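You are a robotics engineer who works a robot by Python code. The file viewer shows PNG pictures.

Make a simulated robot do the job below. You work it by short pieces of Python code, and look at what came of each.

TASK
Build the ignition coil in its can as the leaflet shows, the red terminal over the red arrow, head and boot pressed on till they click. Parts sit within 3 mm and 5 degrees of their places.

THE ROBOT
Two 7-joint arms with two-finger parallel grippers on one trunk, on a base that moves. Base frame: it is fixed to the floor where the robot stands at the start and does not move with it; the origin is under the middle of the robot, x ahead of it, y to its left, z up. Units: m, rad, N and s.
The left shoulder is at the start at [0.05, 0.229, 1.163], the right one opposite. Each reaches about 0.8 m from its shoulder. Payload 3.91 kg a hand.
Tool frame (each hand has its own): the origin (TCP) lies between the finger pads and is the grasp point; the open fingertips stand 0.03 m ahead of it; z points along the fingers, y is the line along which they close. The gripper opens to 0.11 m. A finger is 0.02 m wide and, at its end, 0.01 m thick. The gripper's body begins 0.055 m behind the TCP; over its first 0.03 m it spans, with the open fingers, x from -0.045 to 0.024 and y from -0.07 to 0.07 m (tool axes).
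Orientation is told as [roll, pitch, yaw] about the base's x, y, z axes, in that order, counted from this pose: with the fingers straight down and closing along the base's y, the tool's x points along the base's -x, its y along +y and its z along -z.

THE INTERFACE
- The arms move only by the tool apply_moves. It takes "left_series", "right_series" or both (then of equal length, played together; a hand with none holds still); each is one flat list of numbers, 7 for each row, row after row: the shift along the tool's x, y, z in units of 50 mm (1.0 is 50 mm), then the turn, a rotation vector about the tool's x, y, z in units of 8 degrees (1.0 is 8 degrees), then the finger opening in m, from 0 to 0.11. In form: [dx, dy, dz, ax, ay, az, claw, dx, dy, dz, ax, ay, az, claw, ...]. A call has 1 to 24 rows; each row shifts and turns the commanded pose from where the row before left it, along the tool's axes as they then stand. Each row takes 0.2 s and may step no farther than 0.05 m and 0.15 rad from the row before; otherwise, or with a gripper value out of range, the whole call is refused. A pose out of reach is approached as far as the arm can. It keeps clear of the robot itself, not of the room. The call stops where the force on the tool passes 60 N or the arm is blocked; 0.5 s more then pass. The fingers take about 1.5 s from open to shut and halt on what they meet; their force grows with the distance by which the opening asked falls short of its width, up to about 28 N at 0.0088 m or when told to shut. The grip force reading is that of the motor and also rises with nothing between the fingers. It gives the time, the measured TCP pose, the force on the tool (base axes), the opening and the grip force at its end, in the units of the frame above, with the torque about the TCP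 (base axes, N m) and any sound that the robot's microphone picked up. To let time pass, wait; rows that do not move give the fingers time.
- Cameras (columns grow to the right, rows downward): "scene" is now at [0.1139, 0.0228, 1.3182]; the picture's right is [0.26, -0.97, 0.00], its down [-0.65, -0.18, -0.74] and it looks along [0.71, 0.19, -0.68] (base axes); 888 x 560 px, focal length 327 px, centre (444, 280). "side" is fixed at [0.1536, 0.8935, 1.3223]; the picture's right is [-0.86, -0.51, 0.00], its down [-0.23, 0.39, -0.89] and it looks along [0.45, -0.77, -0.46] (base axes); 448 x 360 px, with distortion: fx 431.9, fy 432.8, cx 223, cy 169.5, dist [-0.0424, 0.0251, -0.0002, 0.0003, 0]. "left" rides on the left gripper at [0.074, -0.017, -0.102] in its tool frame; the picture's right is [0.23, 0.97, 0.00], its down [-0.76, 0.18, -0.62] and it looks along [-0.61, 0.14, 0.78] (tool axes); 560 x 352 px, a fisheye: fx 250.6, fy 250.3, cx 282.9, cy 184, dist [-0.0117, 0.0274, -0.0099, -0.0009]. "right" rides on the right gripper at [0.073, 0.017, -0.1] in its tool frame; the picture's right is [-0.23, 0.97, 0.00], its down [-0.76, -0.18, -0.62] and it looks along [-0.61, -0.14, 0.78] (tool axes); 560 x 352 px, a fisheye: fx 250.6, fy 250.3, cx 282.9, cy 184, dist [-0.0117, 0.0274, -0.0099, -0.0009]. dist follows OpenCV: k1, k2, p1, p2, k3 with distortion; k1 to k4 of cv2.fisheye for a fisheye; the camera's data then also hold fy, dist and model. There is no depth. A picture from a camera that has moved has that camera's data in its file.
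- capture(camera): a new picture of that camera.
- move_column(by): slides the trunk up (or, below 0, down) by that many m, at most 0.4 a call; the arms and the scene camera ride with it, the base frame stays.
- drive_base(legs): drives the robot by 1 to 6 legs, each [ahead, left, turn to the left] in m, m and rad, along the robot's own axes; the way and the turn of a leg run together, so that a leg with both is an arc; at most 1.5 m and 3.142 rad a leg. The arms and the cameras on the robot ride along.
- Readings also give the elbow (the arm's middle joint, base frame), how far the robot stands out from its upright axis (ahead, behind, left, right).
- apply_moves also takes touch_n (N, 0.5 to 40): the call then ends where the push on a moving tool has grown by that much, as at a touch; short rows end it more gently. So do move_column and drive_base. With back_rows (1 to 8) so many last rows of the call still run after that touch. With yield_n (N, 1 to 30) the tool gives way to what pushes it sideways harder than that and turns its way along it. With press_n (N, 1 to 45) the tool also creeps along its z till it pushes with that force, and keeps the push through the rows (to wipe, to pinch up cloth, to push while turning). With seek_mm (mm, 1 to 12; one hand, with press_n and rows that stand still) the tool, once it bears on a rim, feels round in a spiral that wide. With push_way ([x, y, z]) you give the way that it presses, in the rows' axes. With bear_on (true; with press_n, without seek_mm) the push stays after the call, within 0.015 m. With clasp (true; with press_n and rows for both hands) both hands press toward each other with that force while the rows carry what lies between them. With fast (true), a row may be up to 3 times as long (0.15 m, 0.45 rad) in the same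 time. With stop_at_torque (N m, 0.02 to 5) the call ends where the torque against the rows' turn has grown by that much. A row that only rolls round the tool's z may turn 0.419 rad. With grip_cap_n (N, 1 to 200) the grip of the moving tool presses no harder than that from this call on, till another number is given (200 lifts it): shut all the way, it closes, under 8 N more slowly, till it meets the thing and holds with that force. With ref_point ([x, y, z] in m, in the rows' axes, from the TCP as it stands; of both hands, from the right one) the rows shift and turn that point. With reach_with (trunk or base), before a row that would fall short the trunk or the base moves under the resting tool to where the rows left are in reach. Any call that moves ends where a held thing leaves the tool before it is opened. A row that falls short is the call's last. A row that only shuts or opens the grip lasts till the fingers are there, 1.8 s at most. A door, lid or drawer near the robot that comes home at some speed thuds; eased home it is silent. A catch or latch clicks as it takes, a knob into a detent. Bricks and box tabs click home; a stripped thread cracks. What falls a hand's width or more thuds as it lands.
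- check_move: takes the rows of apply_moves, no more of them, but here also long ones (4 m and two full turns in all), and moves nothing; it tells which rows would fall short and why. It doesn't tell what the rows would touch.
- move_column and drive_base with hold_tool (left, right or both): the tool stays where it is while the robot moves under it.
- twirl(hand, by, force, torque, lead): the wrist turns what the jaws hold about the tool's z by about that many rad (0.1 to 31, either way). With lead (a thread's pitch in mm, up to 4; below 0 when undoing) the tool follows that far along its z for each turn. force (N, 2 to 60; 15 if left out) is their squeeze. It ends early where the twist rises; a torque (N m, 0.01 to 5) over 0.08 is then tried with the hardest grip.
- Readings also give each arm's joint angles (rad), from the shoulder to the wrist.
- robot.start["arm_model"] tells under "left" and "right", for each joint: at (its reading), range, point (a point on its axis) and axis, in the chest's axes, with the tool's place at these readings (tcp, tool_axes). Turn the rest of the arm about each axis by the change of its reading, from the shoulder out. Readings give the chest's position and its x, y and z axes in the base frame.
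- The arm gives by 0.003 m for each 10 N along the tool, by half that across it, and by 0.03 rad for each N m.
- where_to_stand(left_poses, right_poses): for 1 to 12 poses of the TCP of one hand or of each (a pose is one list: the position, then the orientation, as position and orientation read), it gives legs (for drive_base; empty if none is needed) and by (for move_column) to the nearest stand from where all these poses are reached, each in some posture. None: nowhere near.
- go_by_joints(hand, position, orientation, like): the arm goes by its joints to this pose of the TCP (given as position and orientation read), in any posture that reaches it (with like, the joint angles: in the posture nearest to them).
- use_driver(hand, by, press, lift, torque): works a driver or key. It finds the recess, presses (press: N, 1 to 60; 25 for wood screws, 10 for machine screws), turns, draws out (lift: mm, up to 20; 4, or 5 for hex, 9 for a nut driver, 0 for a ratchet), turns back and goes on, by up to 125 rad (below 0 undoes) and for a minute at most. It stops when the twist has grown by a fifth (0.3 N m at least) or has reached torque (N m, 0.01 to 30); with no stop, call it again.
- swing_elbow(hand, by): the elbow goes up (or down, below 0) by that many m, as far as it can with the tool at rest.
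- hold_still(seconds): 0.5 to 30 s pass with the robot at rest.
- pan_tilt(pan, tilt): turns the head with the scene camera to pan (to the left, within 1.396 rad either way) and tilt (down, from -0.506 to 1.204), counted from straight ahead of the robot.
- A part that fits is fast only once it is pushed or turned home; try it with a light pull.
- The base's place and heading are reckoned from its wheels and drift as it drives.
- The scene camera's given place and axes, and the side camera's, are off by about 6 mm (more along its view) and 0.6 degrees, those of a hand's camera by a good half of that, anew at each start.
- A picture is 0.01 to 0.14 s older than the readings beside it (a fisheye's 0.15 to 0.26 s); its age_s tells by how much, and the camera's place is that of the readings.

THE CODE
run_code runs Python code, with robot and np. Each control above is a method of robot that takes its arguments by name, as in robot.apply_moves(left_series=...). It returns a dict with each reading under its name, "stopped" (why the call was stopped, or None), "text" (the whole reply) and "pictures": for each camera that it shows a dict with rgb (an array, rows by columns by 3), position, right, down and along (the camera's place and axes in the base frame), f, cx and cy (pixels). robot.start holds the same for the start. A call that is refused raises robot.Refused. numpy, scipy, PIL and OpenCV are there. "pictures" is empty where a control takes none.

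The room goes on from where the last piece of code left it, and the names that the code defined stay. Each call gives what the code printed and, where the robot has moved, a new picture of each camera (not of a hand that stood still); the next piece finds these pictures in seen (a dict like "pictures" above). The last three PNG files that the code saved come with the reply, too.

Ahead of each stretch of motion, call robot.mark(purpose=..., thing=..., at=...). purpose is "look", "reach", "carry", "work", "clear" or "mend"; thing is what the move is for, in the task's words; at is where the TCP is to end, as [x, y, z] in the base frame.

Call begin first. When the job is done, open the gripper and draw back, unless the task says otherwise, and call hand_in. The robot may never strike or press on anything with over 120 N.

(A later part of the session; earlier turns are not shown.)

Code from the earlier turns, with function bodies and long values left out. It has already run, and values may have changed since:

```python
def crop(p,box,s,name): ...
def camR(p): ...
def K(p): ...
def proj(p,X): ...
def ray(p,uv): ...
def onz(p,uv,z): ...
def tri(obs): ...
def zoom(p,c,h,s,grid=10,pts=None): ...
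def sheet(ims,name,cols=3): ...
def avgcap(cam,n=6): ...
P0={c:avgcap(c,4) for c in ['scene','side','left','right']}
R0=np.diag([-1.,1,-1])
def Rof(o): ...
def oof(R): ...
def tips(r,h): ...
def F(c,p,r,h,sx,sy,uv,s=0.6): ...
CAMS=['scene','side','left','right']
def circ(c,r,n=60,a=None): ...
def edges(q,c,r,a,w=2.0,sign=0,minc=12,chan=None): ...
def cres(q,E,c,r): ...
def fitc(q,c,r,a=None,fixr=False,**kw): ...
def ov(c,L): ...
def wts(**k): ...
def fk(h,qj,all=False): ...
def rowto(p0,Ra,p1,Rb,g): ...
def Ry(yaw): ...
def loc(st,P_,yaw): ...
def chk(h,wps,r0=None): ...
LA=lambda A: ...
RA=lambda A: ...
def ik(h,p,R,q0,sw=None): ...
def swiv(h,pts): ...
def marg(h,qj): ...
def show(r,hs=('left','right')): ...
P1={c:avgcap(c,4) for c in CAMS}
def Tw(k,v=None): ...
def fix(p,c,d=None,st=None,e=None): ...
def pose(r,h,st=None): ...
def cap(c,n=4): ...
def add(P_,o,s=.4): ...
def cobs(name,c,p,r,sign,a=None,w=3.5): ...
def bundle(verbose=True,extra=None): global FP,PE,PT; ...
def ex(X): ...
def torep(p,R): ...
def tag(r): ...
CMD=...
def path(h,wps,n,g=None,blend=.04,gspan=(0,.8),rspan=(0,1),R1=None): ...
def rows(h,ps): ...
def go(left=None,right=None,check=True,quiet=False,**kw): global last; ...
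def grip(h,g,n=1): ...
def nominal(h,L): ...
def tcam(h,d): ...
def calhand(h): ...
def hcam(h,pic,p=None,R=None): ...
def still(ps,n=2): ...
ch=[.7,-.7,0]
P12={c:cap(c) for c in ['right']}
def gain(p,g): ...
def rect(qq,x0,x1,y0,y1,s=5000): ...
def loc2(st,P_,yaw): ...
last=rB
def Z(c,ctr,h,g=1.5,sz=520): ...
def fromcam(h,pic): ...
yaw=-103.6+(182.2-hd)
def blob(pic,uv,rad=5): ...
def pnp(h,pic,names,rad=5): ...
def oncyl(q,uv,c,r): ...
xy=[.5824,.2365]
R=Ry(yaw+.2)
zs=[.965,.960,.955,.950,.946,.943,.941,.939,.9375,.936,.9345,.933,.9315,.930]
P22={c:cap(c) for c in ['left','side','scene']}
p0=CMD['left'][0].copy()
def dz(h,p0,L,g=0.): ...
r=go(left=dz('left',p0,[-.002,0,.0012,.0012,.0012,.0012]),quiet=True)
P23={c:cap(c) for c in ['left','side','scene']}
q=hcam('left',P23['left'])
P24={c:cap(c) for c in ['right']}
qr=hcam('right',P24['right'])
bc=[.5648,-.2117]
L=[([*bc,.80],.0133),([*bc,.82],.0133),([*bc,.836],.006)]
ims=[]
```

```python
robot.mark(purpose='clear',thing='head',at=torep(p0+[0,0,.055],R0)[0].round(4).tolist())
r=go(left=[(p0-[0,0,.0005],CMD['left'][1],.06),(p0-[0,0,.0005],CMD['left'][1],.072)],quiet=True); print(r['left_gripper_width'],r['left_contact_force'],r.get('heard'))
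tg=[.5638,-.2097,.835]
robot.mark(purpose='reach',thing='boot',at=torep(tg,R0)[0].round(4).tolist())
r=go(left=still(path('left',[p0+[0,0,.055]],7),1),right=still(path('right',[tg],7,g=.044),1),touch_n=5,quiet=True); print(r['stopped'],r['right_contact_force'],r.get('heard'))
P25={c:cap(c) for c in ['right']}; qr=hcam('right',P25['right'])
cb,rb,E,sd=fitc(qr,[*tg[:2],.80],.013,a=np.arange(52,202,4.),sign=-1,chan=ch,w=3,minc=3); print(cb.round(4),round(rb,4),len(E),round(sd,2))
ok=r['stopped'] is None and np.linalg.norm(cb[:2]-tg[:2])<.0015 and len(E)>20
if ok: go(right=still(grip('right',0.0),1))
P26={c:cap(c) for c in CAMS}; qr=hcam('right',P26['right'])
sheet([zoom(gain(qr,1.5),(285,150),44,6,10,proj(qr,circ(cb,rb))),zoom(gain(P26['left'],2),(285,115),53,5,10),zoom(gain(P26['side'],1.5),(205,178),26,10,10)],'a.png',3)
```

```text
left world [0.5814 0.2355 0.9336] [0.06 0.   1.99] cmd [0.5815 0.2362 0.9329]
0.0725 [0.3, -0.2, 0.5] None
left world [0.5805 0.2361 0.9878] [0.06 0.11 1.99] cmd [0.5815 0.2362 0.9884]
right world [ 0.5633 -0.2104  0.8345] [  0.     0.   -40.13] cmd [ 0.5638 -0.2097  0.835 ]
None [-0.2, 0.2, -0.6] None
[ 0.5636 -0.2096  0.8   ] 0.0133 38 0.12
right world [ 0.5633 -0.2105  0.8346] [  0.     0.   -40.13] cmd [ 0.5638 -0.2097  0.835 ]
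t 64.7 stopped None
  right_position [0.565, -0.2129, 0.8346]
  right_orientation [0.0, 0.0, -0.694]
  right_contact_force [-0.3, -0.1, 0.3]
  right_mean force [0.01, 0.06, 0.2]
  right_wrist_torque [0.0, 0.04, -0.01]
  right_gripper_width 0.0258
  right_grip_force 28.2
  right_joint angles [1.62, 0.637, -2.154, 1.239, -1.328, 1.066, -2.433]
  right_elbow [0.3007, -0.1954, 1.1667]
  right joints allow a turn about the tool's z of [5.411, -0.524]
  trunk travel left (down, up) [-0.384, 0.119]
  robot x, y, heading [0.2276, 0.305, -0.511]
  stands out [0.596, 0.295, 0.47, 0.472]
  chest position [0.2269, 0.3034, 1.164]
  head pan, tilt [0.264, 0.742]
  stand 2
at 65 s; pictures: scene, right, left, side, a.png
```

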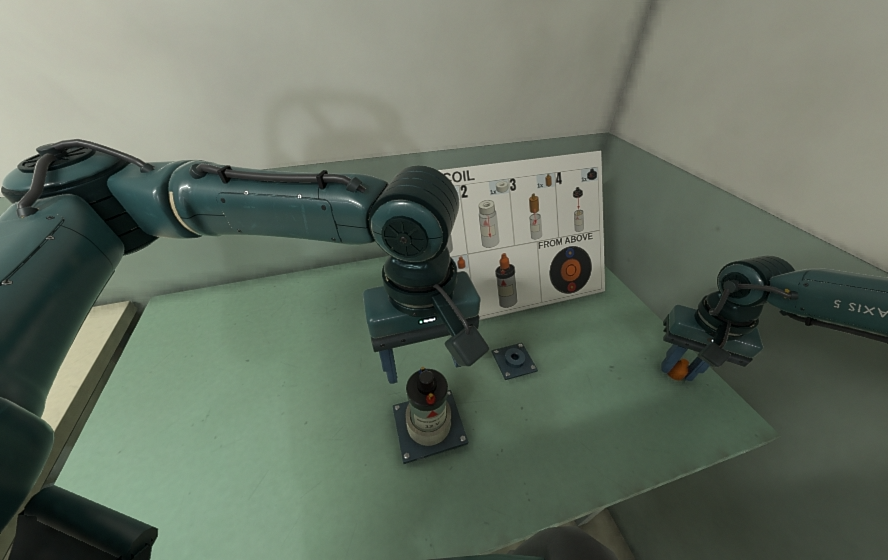

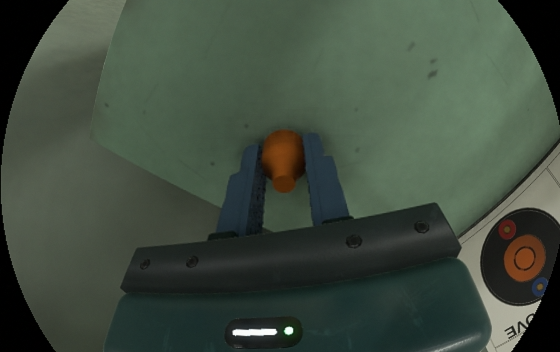

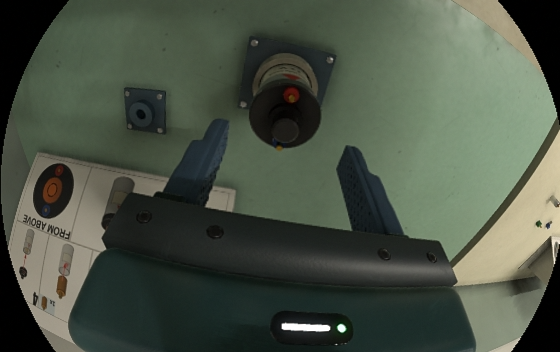

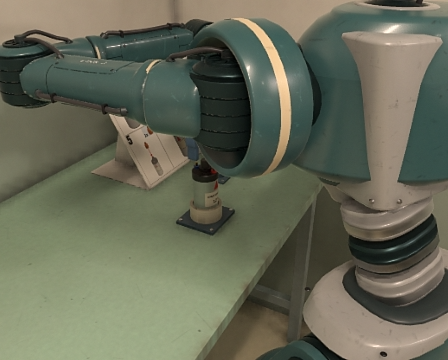

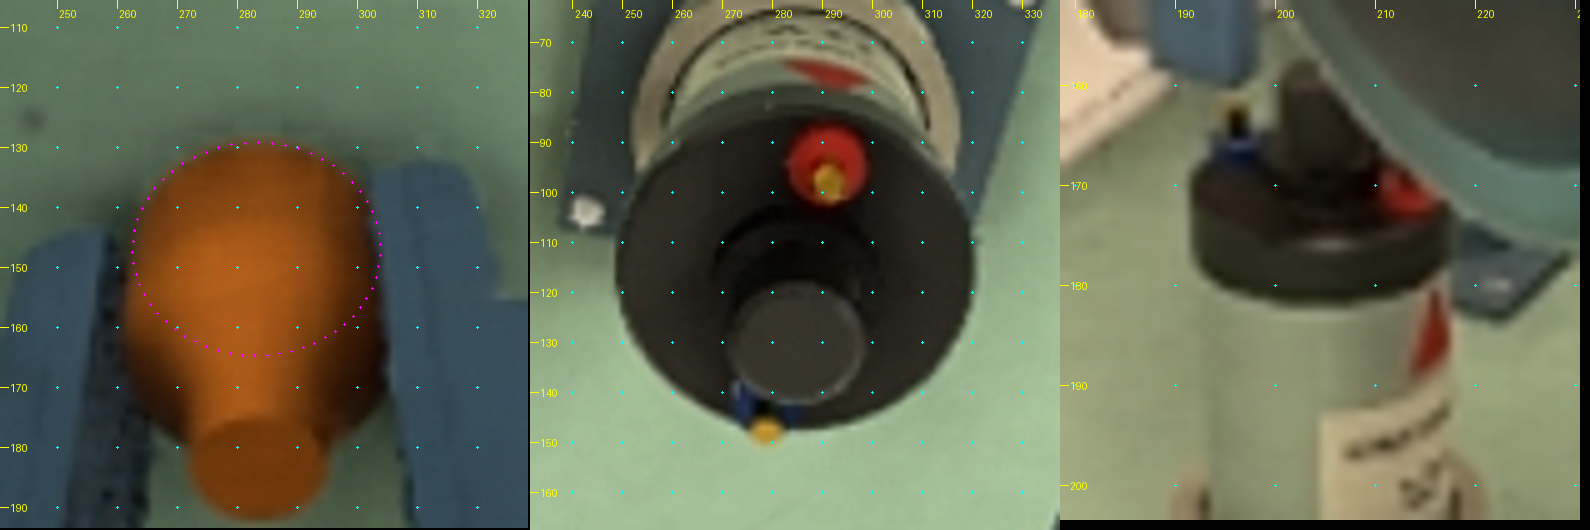

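```python
for pp in ([.66,.45,.99],[.68,.47,1.0],[.70,.45,1.0],[.67,.47,1.03]):
    for yw in (2,-20,-35,-50):
        qq=hcam('left',P26['left'],np.array(pp),Ry(yw)); print(pp,yw,proj(qq,[[.5817,.2364,.92],[.5817,.2364,.965]]).round().tolist())
```

```text
[0.66, 0.45, 0.99] 2 [[56.0, -3.0], [16.0, 5.0]]
[0.66, 0.45, 0.99] -20 [[50.0, 89.0], [17.0, 109.0]]
[0.66, 0.45, 0.99] -35 [[65.0, 142.0], [39.0, 167.0]]
[0.66, 0.45, 0.99] -50 [[92.0, 186.0], [71.0, 213.0]]
[0.68, 0.47, 1.0] 2 [[52.0, -22.0], [15.0, -17.0]]
[0.68, 0.47, 1.0] -20 [[40.0, 74.0], [8.0, 91.0]]
[0.68, 0.47, 1.0] -35 [[54.0, 130.0], [27.0, 153.0]]
[0.68, 0.47, 1.0] -50 [[79.0, 178.0], [59.0, 203.0]]
[0.7, 0.45, 1.0] 2 [[70.0, -46.0], [33.0, -46.0]]
[0.7, 0.45, 1.0] -20 [[44.0, 49.0], [10.0, 64.0]]
[0.7, 0.45, 1.0] -35 [[51.0, 108.0], [22.0, 129.0]]
[0.7, 0.45, 1.0] -50 [[72.0, 158.0], [49.0, 183.0]]
[0.67, 0.47, 1.03] 2 [[72.0, -14.0], [39.0, -10.0]]
[0.67, 0.47, 1.03] -20 [[61.0, 73.0], [33.0, 88.0]]
[0.67, 0.47, 1.03] -35 [[74.0, 125.0], [50.0, 144.0]]
[0.67, 0.47, 1.03] -50 [[97.0, 168.0], [79.0, 191.0]]
at 65 s; pictures: none, as the robot has not moved
```

```python
tg=[.5819,.2362,.998]
robot.mark(purpose='carry',thing='boot',at=torep(tg,R0)[0].round(4).tolist())
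p0=CMD['right'][0]
go(right=still(path('right',[[p0[0],p0[1]+.02,1.01],tg],20,R1=Ry(-20),blend=.13,rspan=(.15,1)),3),left=still(path('left',[[.67,.47,1.03]],12,R1=Ry(-40)),11));
P27={c:cap(c) for c in CAMS}; qr=hcam('right',P27['right']); ql=hcam('left',P27['left']); qs=fix(P27['scene'],'scene')
tw=np.array([.5817,.2364,.9385]); t=CMD['right'][0]
ims=[]
for qq,h in[(qr,66),(ql,44),(qs,33)]:
    u=np.vstack([proj(qq,circ(tw,.009,30)),proj(qq,circ(t-[0,0,.035],.0132,30))]); ims.append(zoom(gain(qq,2),u.mean(0),h,264//h,10,u))
sheet(ims,'a.png',3)
```

```text
left world [0.6702 0.4705 1.0309] [ -0.11   0.11 -40.18] cmd [0.67 0.47 1.03]
right world [0.5834 0.2376 0.9988] [  0.29  -0.23 -19.96] cmd [0.5819 0.2362 0.998 ]
t 69.4 stopped None
  left_position [0.6676, 0.4688, 1.0309]
  left_orientation [-0.002, 0.002, -0.695]
  left_contact_force [0.5, 0.0, 0.2]
  left_mean force [-0.28, -0.13, -0.3]
  left_wrist_torque [-0.01, -0.02, 0.01]
  left_gripper_width 0.0725
  left_grip_force 0.2
  left_joint angles [1.578, 1.58, -1.36, 2.278, 1.717, -1.738, 0.531]
  left_elbow [0.5469, 0.7378, 1.1688]
  right_position [0.5822, 0.2353, 0.9988]
  right_orientation [0.005, -0.004, -0.342]
  right_contact_force [0.0, -0.5, 0.2]
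  right_mean force [-0.11, 0.07, -0.2]
  right_wrist_torque [0.02, 0.0, 0.02]
  right_gripper_width 0.0258
  right_grip_force 28.2
  right_joint angles [1.969, -0.115, -1.855, 1.616, -1.171, 1.239, -1.703]
  right_elbow [0.4343, -0.0126, 1.279]
  left joints allow a turn about the tool's z of [3.491, -2.443]
  right joints allow a turn about the tool's z of [3.142, -1.222]
  trunk travel left (down, up) [-0.384, 0.119]
  robot x, y, heading [0.2276, 0.305, -0.511]
  stands out [0.402, 0.295, 0.601, 0.295]
  chest position [0.2269, 0.3034, 1.1641]
  head pan, tilt [0.264, 0.742]
  stand 2
at 69 s; pictures: scene, right, left, side, a.png
```

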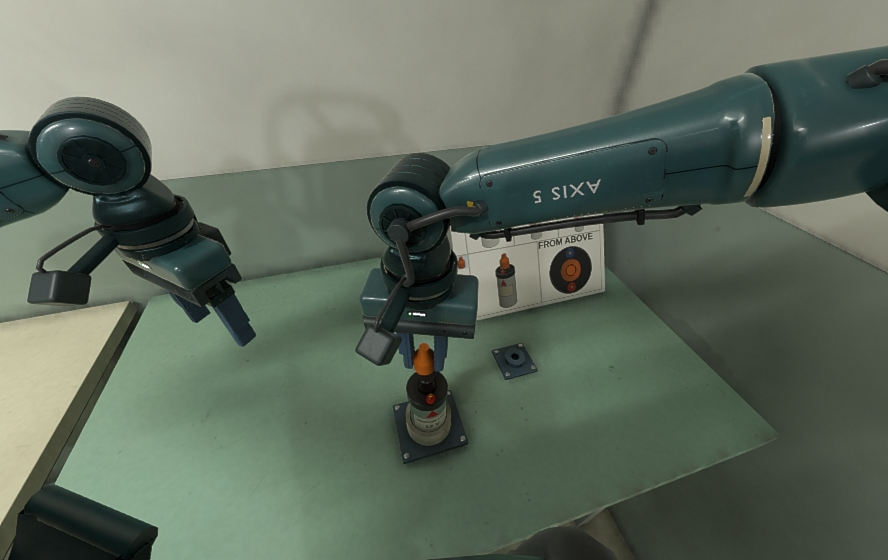

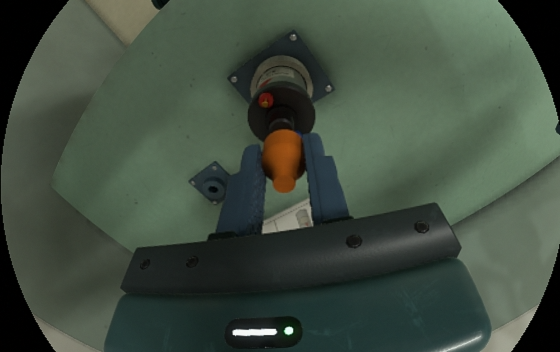

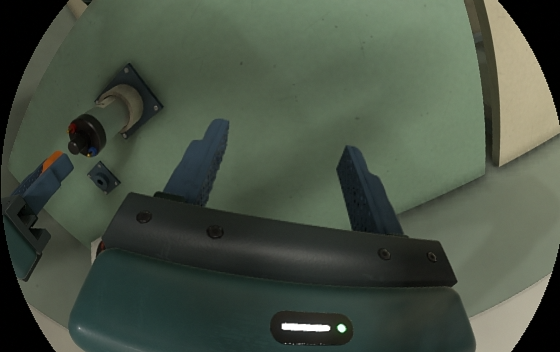

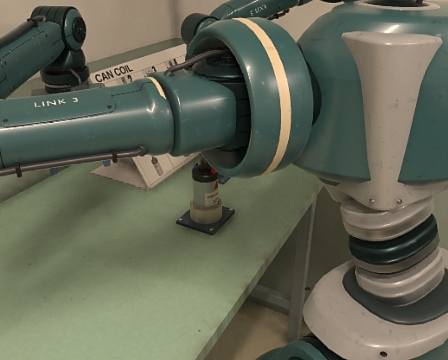

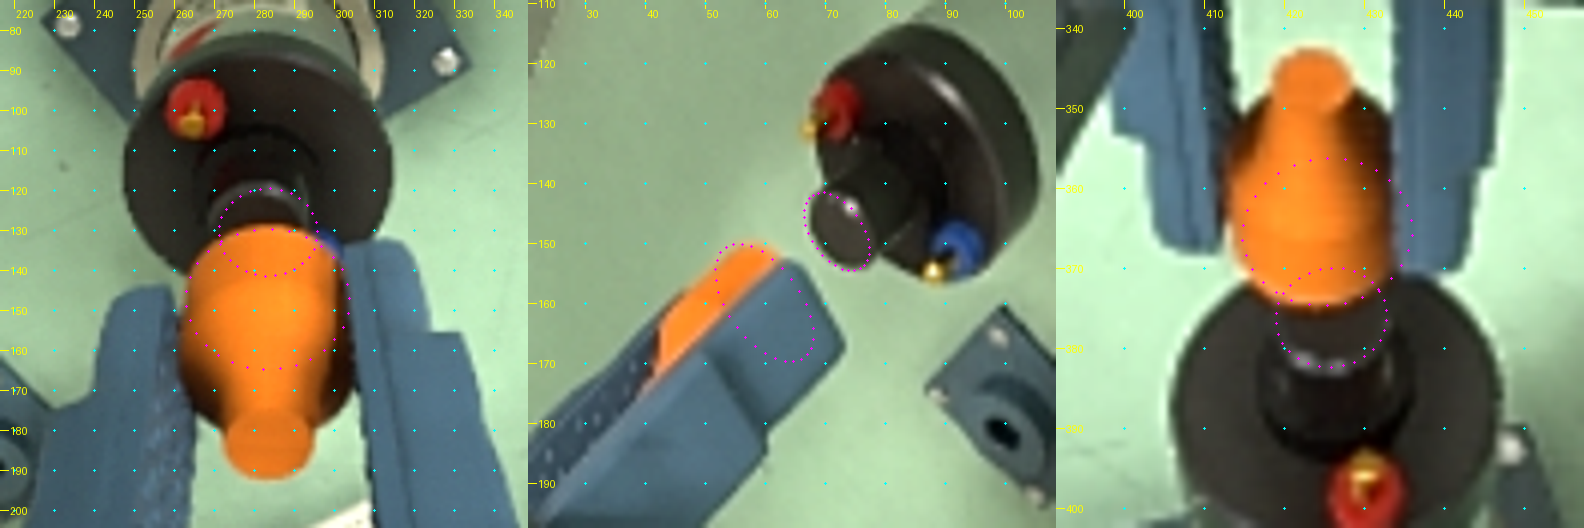

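```python
x=pnp('right',P27['right'],['scrFL','scrFR','scrBL','wFL','wFR'])
for nm,qq,ah,ab in [('hand',qr,np.r_[np.arange(30,75,3.),np.arange(220,270,3.)],np.arange(80,215,4.)),('scene',qs,np.r_[np.arange(20,85,3.),np.arange(245,310,3.)],np.arange(100,230,4.)),('left',ql,np.r_[np.arange(-15,15,3.),np.arange(190,230,3.)],np.arange(135,195,3.))]:
    c_,r_,E,sd=fitc(qq,[.5817,.2364,.9125],.028,a=ah,sign=1,w=3,minc=5,fixr=True); print(nm,'head',c_.round(4),round(r_,4),len(E),round(sd,2))
    cb,rb,E,sd=fitc(qq,t-[0,0,.0348],.0133,a=ab,sign=-1,chan=ch,w=3,minc=3,fixr=True); print(nm,'boot',cb.round(4),round(rb,4),len(E),round(sd,2),'diff',((c_-cb)*1000).round(1)[:2])
print('tower hand',onz(qr,(280.9,129.8),.9375),'left',onz(ql,(72.5,148),.9385),'scene',onz(qs,(425.3,376.2),.9385))
print('red',onz(qr,(264.5,102.8),.929))
```

```text
pnp [2.  1.6 0.5] [ 0.07 -0.05  0.22] [-0.1 -0.  -0.1 -0.3 -0.   0.2 -0.2  0.1  0.4  0.1]
hand head [0.5806 0.2346 0.9125] 0.028 32 0.17
hand boot [0.5814 0.2364 0.9632] 0.0133 34 0.17 diff [-0.8 -1.9]
scene head [0.5818 0.2365 0.9125] 0.028 44 0.11
scene boot [0.5819 0.2375 0.9632] 0.0133 33 0.11 diff [-0.2 -1.1]
left head [0.5819 0.2353 0.9125] 0.028 24 0.26
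left boot [0.5835 0.2381 0.9632] 0.0133 20 0.21 diff [-1.6 -2.8]
tower hand [0.58032469 0.23496458 0.9375    ] left [0.58208711 0.23759706 0.9385    ] scene [0.58179937 0.23723662 0.9385    ]
red [0.5585666  0.23490018 0.929     ]
at 69 s; pictures: none, as the robot has not moved
```

```python
xy=[.5811,.2348]; R=CMD['right'][1]
robot.mark(purpose='work',thing='boot',at=torep([.5817,.2364,.956],R0)[0].round(4).tolist())
zs=[.995,.990,.985,.980,.977,.9745,.972,.9695,.967,.9645,.962,.960,.9585,.957,.9555,.954,.9525,.951]
r=go(right=[(np.array([*xy,z]),R,0.) for z in zs],touch_n=6)
P28={c:cap(c) for c in CAMS}
sheet([zoom(gain(P28['right'],2),(282,145),66,4,10),zoom(gain(P28['left'],2),(80,140),33,8,10),zoom(gain(P28['scene'],2),(426,385),33,8,10)],'a.png',3)
```

```text
right world [0.581  0.2345 0.9743] [  0.57  -0.06 -19.96] cmd [0.5811 0.2348 0.951 ]
t 71.8 stopped stopped in row 9 (right hand): the force on the tool changed by as much as was asked; the commanded pose now lies on the row's line, as far along as the tool got
  right_position [0.5799, 0.2322, 0.9743]
  right_orientation [0.01, -0.001, -0.342]
  right_contact_force [-0.5, 0.7, 1.4]
  right_wrist_torque [0.04, -0.01, -0.01]
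  right_gripper_width 0.0258
  right_grip_force 28.0
  right_joint angles [1.939, -0.122, -1.906, 1.632, -1.203, 1.183, -1.693]
  right_elbow [0.4367, -0.0151, 1.2657]
  right joints allow a turn about the tool's z of [2.967, -1.222]
  trunk travel left (down, up) [-0.384, 0.119]
  robot x, y, heading [0.2276, 0.305, -0.511]
  stands out [0.404, 0.295, 0.601, 0.295]
  chest position [0.2268, 0.3035, 1.1642]
  head pan, tilt [0.264, 0.742]
  stopped in row 9 (right hand) the force on the tool changed by as much as was asked; the commanded pose now lies on the row's line, as far along as the tool got
  stand 2
at 72 s; pictures: scene, right, side, a.png
```

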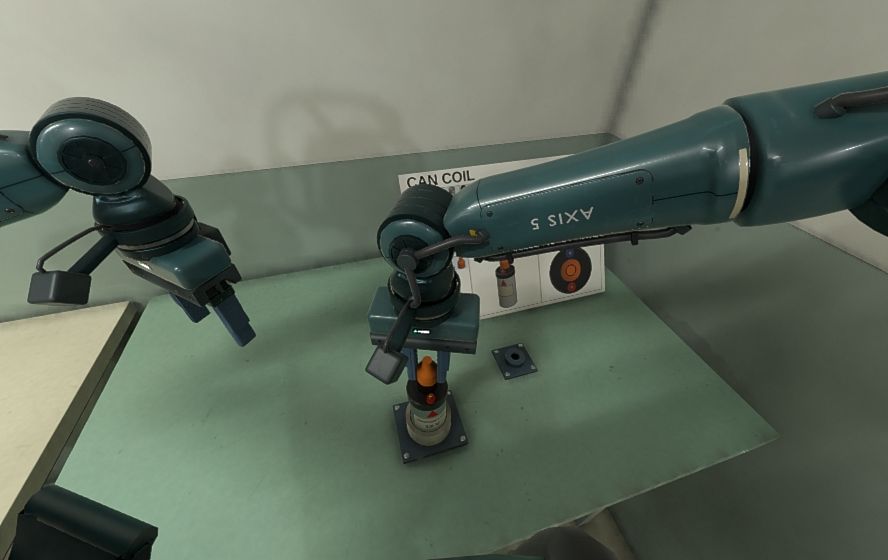

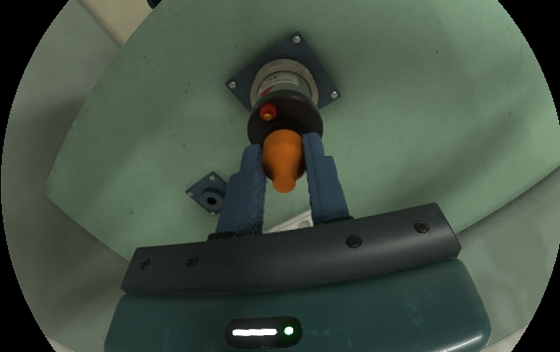

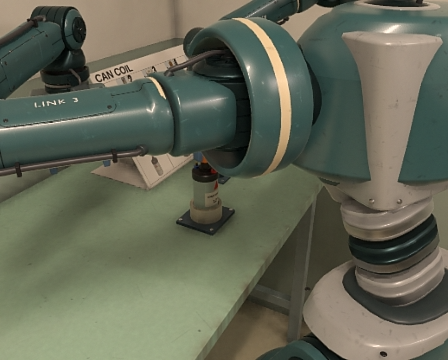

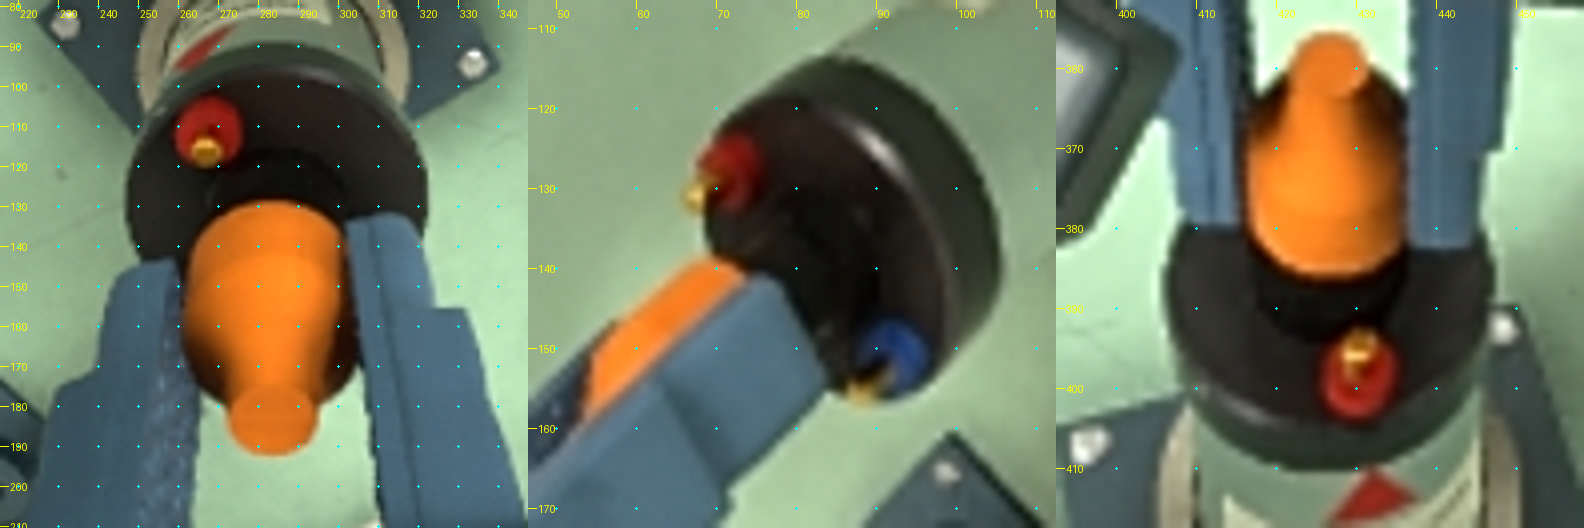

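```python
CMD['right'][0]=np.array([*xy,.9738]); t=CMD['right'][0]; Rm=pose(last,'right')[1]; CMD['right'][1]=R
def offs(P_,t,Rm):
    qr=hcam('right',P_['right'],t,Rm); ql=hcam('left',P_['left']); qs=fix(P_['scene'],'scene')
    for nm,qq,ah,ab in [('hand',qr,np.r_[np.arange(58,85,3.),np.arange(215,260,3.)],np.arange(80,215,4.)),('scene',qs,np.r_[np.arange(55,90,3.),np.arange(240,275,3.)],np.arange(100,230,4.)),('left',ql,np.r_[np.arange(-15,15,3.),np.arange(190,230,3.)],np.arange(135,195,3.))]:
        c_,r_,E,sd=fitc(qq,[.5817,.2364,.9125],.028,a=ah,sign=1,w=3,minc=5,fixr=True); print(nm,'head',c_.round(4),round(r_,4),len(E),round(sd,2))
        cb,rb,E,sd=fitc(qq,t-[0,0,.0348],.0133,a=ab,sign=-1,chan=ch,w=3,minc=3,fixr=True); print(nm,'boot',cb.round(4),round(rb,4),len(E),round(sd,2),'diff',((c_-cb)*1000).round(1)[:2])
    return qr,ql,qs
qr,ql,qs=offs(P28,t,Rm)
x=pnp('right',P28['right'],['scrFL','scrFR','scrBL','wFL','wFR'])
print('red',onz(qr,(266.8,116.3),.929),onz(qs,(430.3,394.6),.929),onz(ql,(67.2,131),.929))
```

```text
hand head [0.5821 0.236  0.9125] 0.028 24 0.19
hand boot [0.5807 0.2355 0.939 ] 0.0133 34 0.13 diff [1.5 0.5]
scene head [0.5816 0.2363 0.9125] 0.028 24 0.17
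scene boot [0.5799 0.2351 0.939 ] 0.0133 33 0.11 diff [1.7 1.2]
left head [0.582  0.2352 0.9125] 0.028 24 0.29
left boot [0.5824 0.236  0.939 ] 0.0133 20 0.23 diff [-0.4 -0.8]
pnp [ 1.3  0.3 -0.2] [ 0.29 -0.04  0.15] [-0.1 -0.  -0.3 -0.4  0.1  0.4 -0.1  0.4  0.5 -0.4]
red [0.56012287 0.2361631  0.929     ] [0.56027797 0.23549207 0.929     ] [0.56160877 0.23824571 0.929     ]
at 72 s; pictures: none, as the robot has not moved
```

```python
t=t+[.0009,.001,0]
robot.mark(purpose='work',thing='boot',at=torep([.5817,.2364,.956],R0)[0].round(4).tolist())
r=go(right=[(t,R,0.)]*3,quiet=True); print(r['right_contact_force'],r.get('right_mean force'))
P29={c:cap(c) for c in ['right','left','scene']}
qr,ql,qs=offs(P29,t-[0,0,.0007],pose(last,'right')[1])
```

```text
right world [0.581  0.2345 0.9735] [  0.11  -0.11 -19.84] cmd [0.582  0.2358 0.9738]
[-0.9, 1.0, 1.0] [-0.7, 0.71, 1.12]
hand head [0.5824 0.2369 0.9125] 0.028 24 0.19
hand boot [0.5815 0.2362 0.9383] 0.0133 34 0.15 diff [0.9 0.7]
scene head [0.582  0.2362 0.9125] 0.028 24 0.18
scene boot [0.581  0.2351 0.9383] 0.0133 33 0.11 diff [1.  1.1]
left head [0.5821 0.2356 0.9125] 0.028 24 0.21
left boot [0.583  0.2357 0.9383] 0.0133 20 0.22 diff [-0.9 -0.1]
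at 73 s; pictures: scene, side
```

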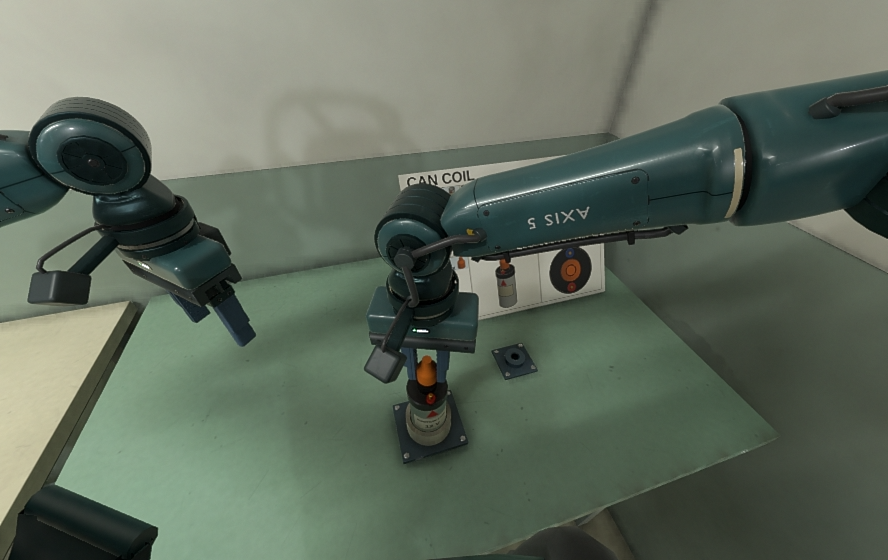

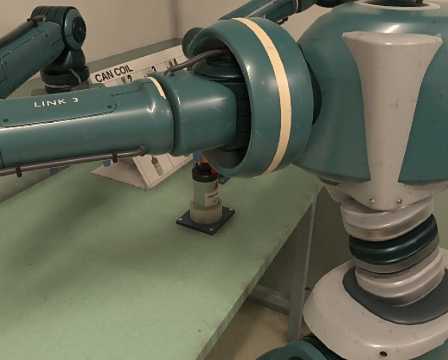

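```python
t=t+[.0004,.0008,.0002]
r=go(right=[(t,R,0.)],quiet=True); print(r['right_contact_force'])
r=go(right=[(t,R,0.)]*4,press_n=14,seek_mm=2.5)
P30={c:cap(c) for c in CAMS}
sheet([zoom(gain(P30['right'],2),(282,145),66,4,10),zoom(gain(P30['left'],2),(80,140),33,8,10),zoom(gain(P30['scene'],2),(426,385),33,8,10)],'a.png',3)
```

```text
right world [0.5819 0.2362 0.9739] [  0.    -0.23 -19.84] cmd [0.5824 0.2366 0.974 ]
[-0.9, -0.5, 1.0]
right world [0.5818 0.2361 0.9594] [  0.     0.46 -19.9 ] cmd [0.5824 0.2366 0.974 ]
t 76.0 stopped stopped in row 4 (right hand): it sank and bears again, or is held from two sides; the commanded pose is now the measured one
  right_position [0.5807, 0.2338, 0.9594]
  right_orientation [0.0, 0.008, -0.341]
  right_contact_force [-1.2, 0.0, 0.4]
  right_mean force [-1.25, 0.28, 5.8]
  right_wrist_torque [0.01, -0.01, 0.01]
  right_gripper_width 0.0258
  right_grip_force 28.0
  right_joint angles [1.909, -0.141, -1.923, 1.609, -1.216, 1.178, -1.695]
  right_elbow [0.4409, -0.0067, 1.2574]
  right joints allow a turn about the tool's z of [2.967, -1.222]
  the right tool went since the first touch [0.0003, 0.0, -0.0133]
  trunk travel left (down, up) [-0.384, 0.119]
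  robot x, y, heading [0.2276, 0.305, -0.511]
  stands out [0.406, 0.295, 0.601, 0.295]
  chest position [0.2266, 0.3034, 1.164]
  head pan, tilt [0.264, 0.742]
  heard snap
  stopped in row 4 (right hand) it sank and bears again, or is held from two sides; the commanded pose is now the measured one
  stand 2
at 76 s; pictures: scene, right, side, a.png
```

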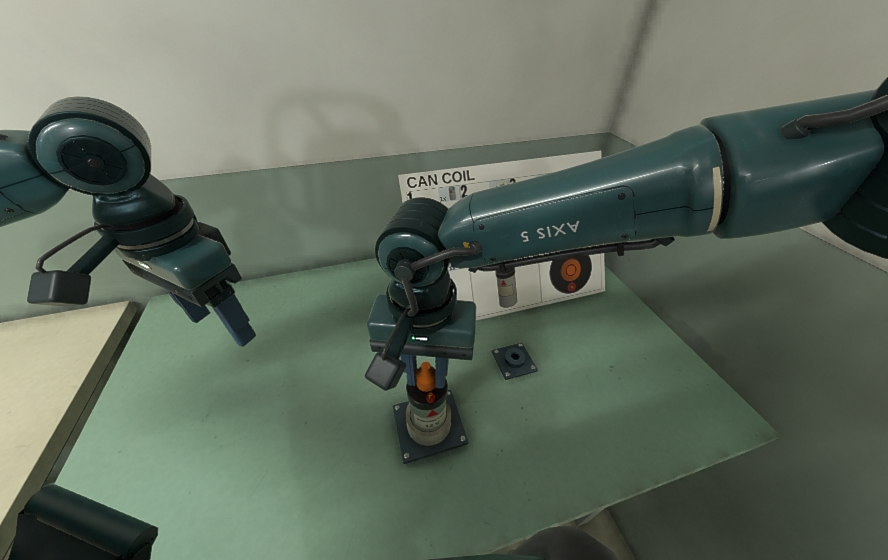

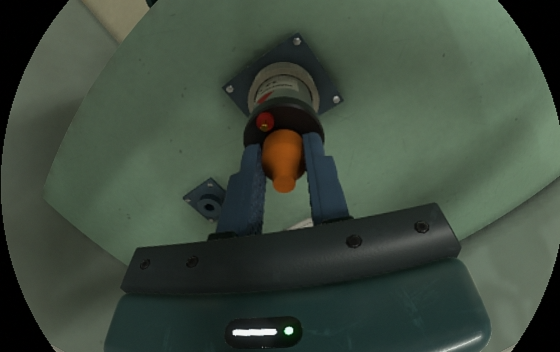

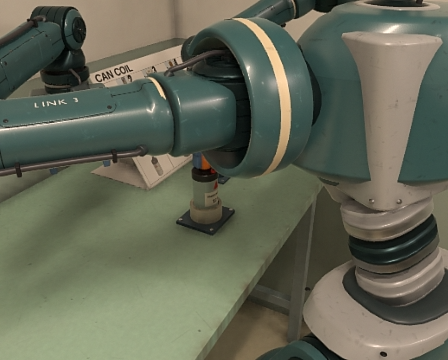

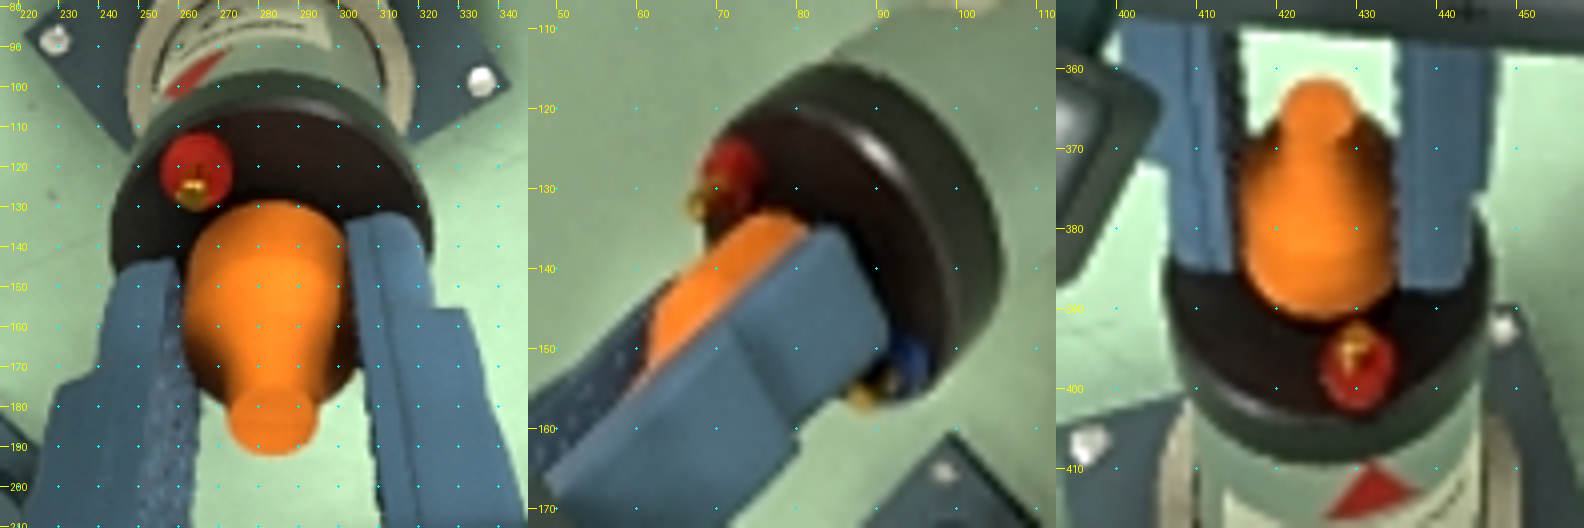

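```python
p0=CMD['right'][0].copy()
robot.mark(purpose='work',thing='boot',at=torep(p0,R0)[0].round(4).tolist())
r=go(right=dz('right',p0,[.0008,.0016,.0016,.0016,.0016]),quiet=True); print(r['right_contact_force'],r.get('right_mean force'),r.get('heard'),r['stopped'])
```

```text
right world [0.5816 0.2361 0.9594] [  0.     0.29 -19.96] cmd [0.5818 0.2361 0.961 ]
[0.0, -1.1, -3.1] [-0.55, 0.21, -2.74] None None
at 77 s; pictures: scene, side
```

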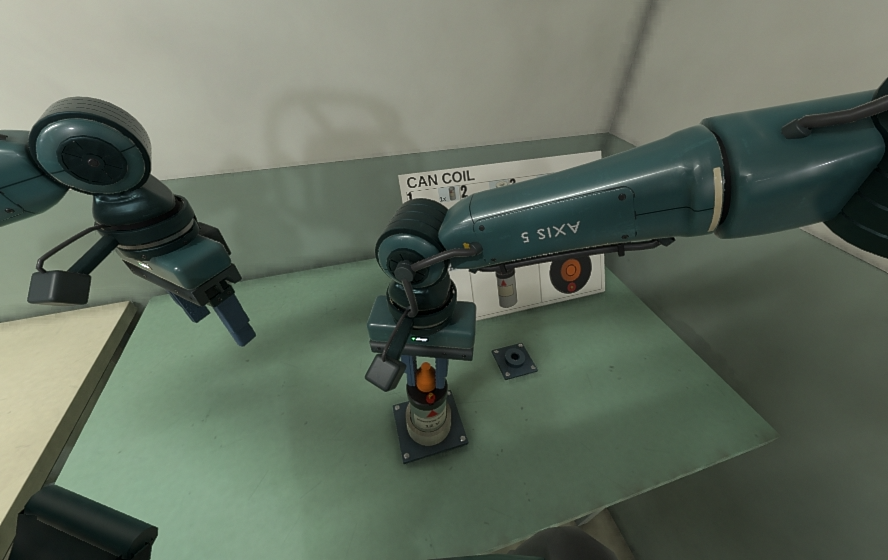

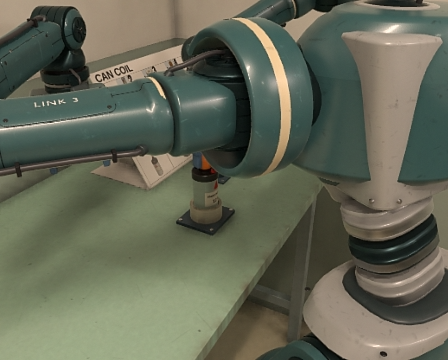

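```python
tg=[.61,.10,1.05]
robot.mark(purpose='clear',thing='boot',at=torep(tg,R0)[0].round(4).tolist())
R=CMD['right'][1]
r=go(right=[(p0,R,.032),(p0,R,.046)],quiet=True); print(r['right_gripper_width'],r['right_contact_force'],r.get('heard'))
r=go(right=still(path('right',[[p0[0],p0[1],1.05],tg],10,g=.09,blend=.045),2))
P31={c:cap(c) for c in CAMS}; qr=hcam('right',P31['right']); ql=hcam('left',P31['left']); qs=fix(P31['scene'],'scene')
c=np.array([.5818,.2365])
ims=[]
for qq,h in[(qr,53),(ql,53),(qs,44)]:
    u=np.vstack([proj(qq,circ([*c,z],r_,30)) for z,r_ in[(.9125,.028),(.924,.0133),(.9595,.006)]]); ims.append(zoom(gain(qq,1.7),proj(qq,[*c,.90])[0],h,265//h,10,u))
sheet(ims,'a.png',3)
```

```text
right world [0.5822 0.2359 0.9593] [  0.     0.29 -19.96] cmd [0.5818 0.2361 0.9594]
0.0453 [0.1, -0.4, -0.3] None
right world [0.6103 0.0981 1.0501] [  0.34   0.17 -19.96] cmd [0.61 0.1  1.05]
t 80.3 stopped None
  right_position [0.61, 0.096, 1.0501]
  right_orientation [0.006, 0.003, -0.342]
  right_contact_force [0.0, 0.9, 0.0]
  right_mean force [0.22, -0.45, -0.08]
  right_wrist_torque [0.01, -0.07, -0.01]
  right_gripper_width 0.0894
  right_grip_force 0.0
  right_joint angles [1.991, 0.197, -1.85, 1.573, -1.147, 1.393, -2.035]
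  right_elbow [0.3828, -0.0934, 1.2857]
  right joints allow a turn about the tool's z of [5.585, -1.047]
  trunk travel left (down, up) [-0.384, 0.119]
  robot x, y, heading [0.2276, 0.305, -0.511]
  stands out [0.483, 0.295, 0.601, 0.332]
  chest position [0.2269, 0.3034, 1.1645]
  head pan, tilt [0.264, 0.742]
  stand 2
at 80 s; pictures: scene, right, side, a.png
```

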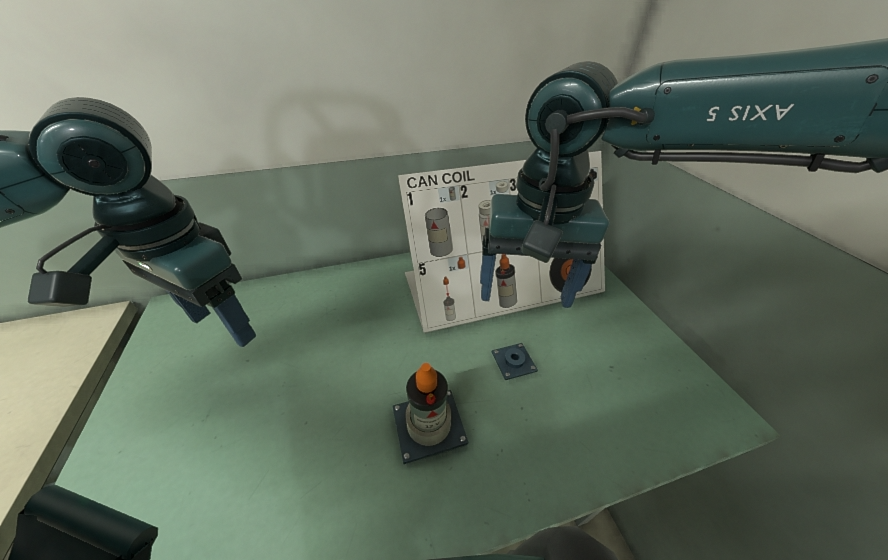

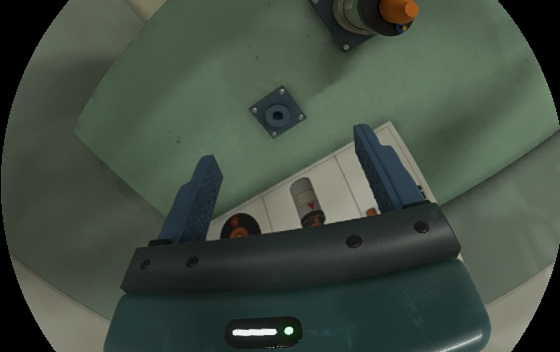

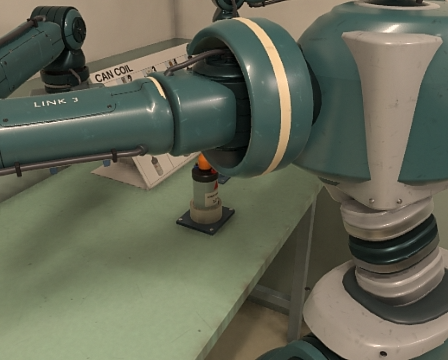

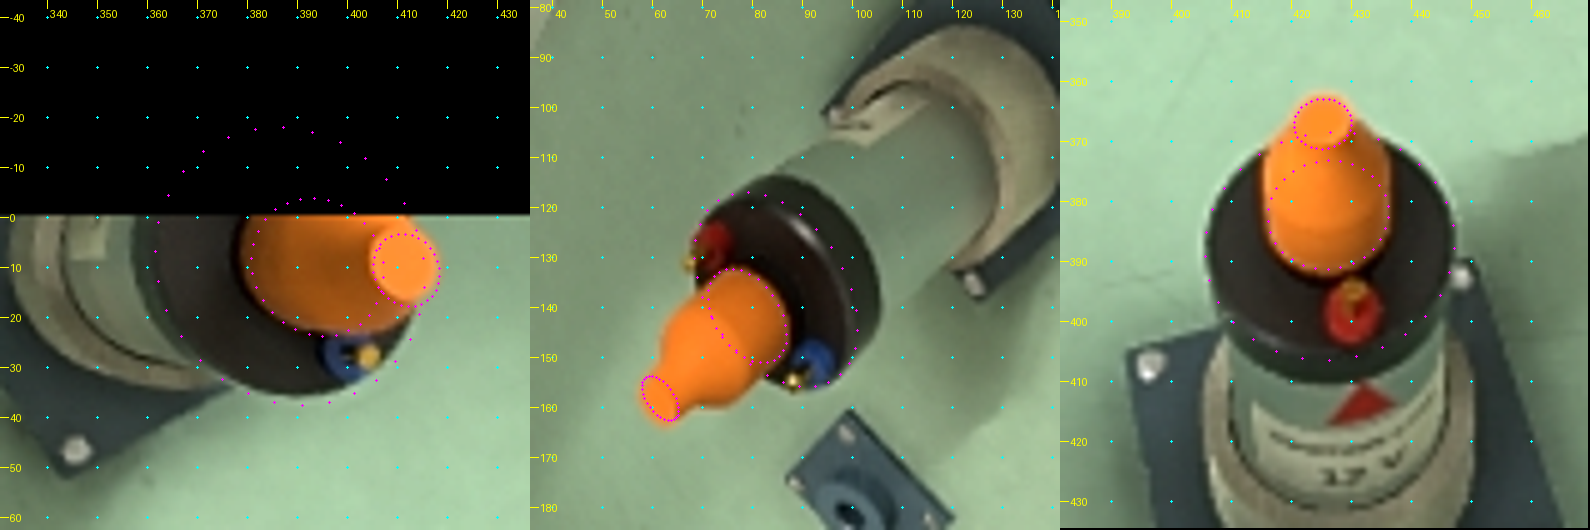

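Request:
hand_in()

```text
Handed in.
```

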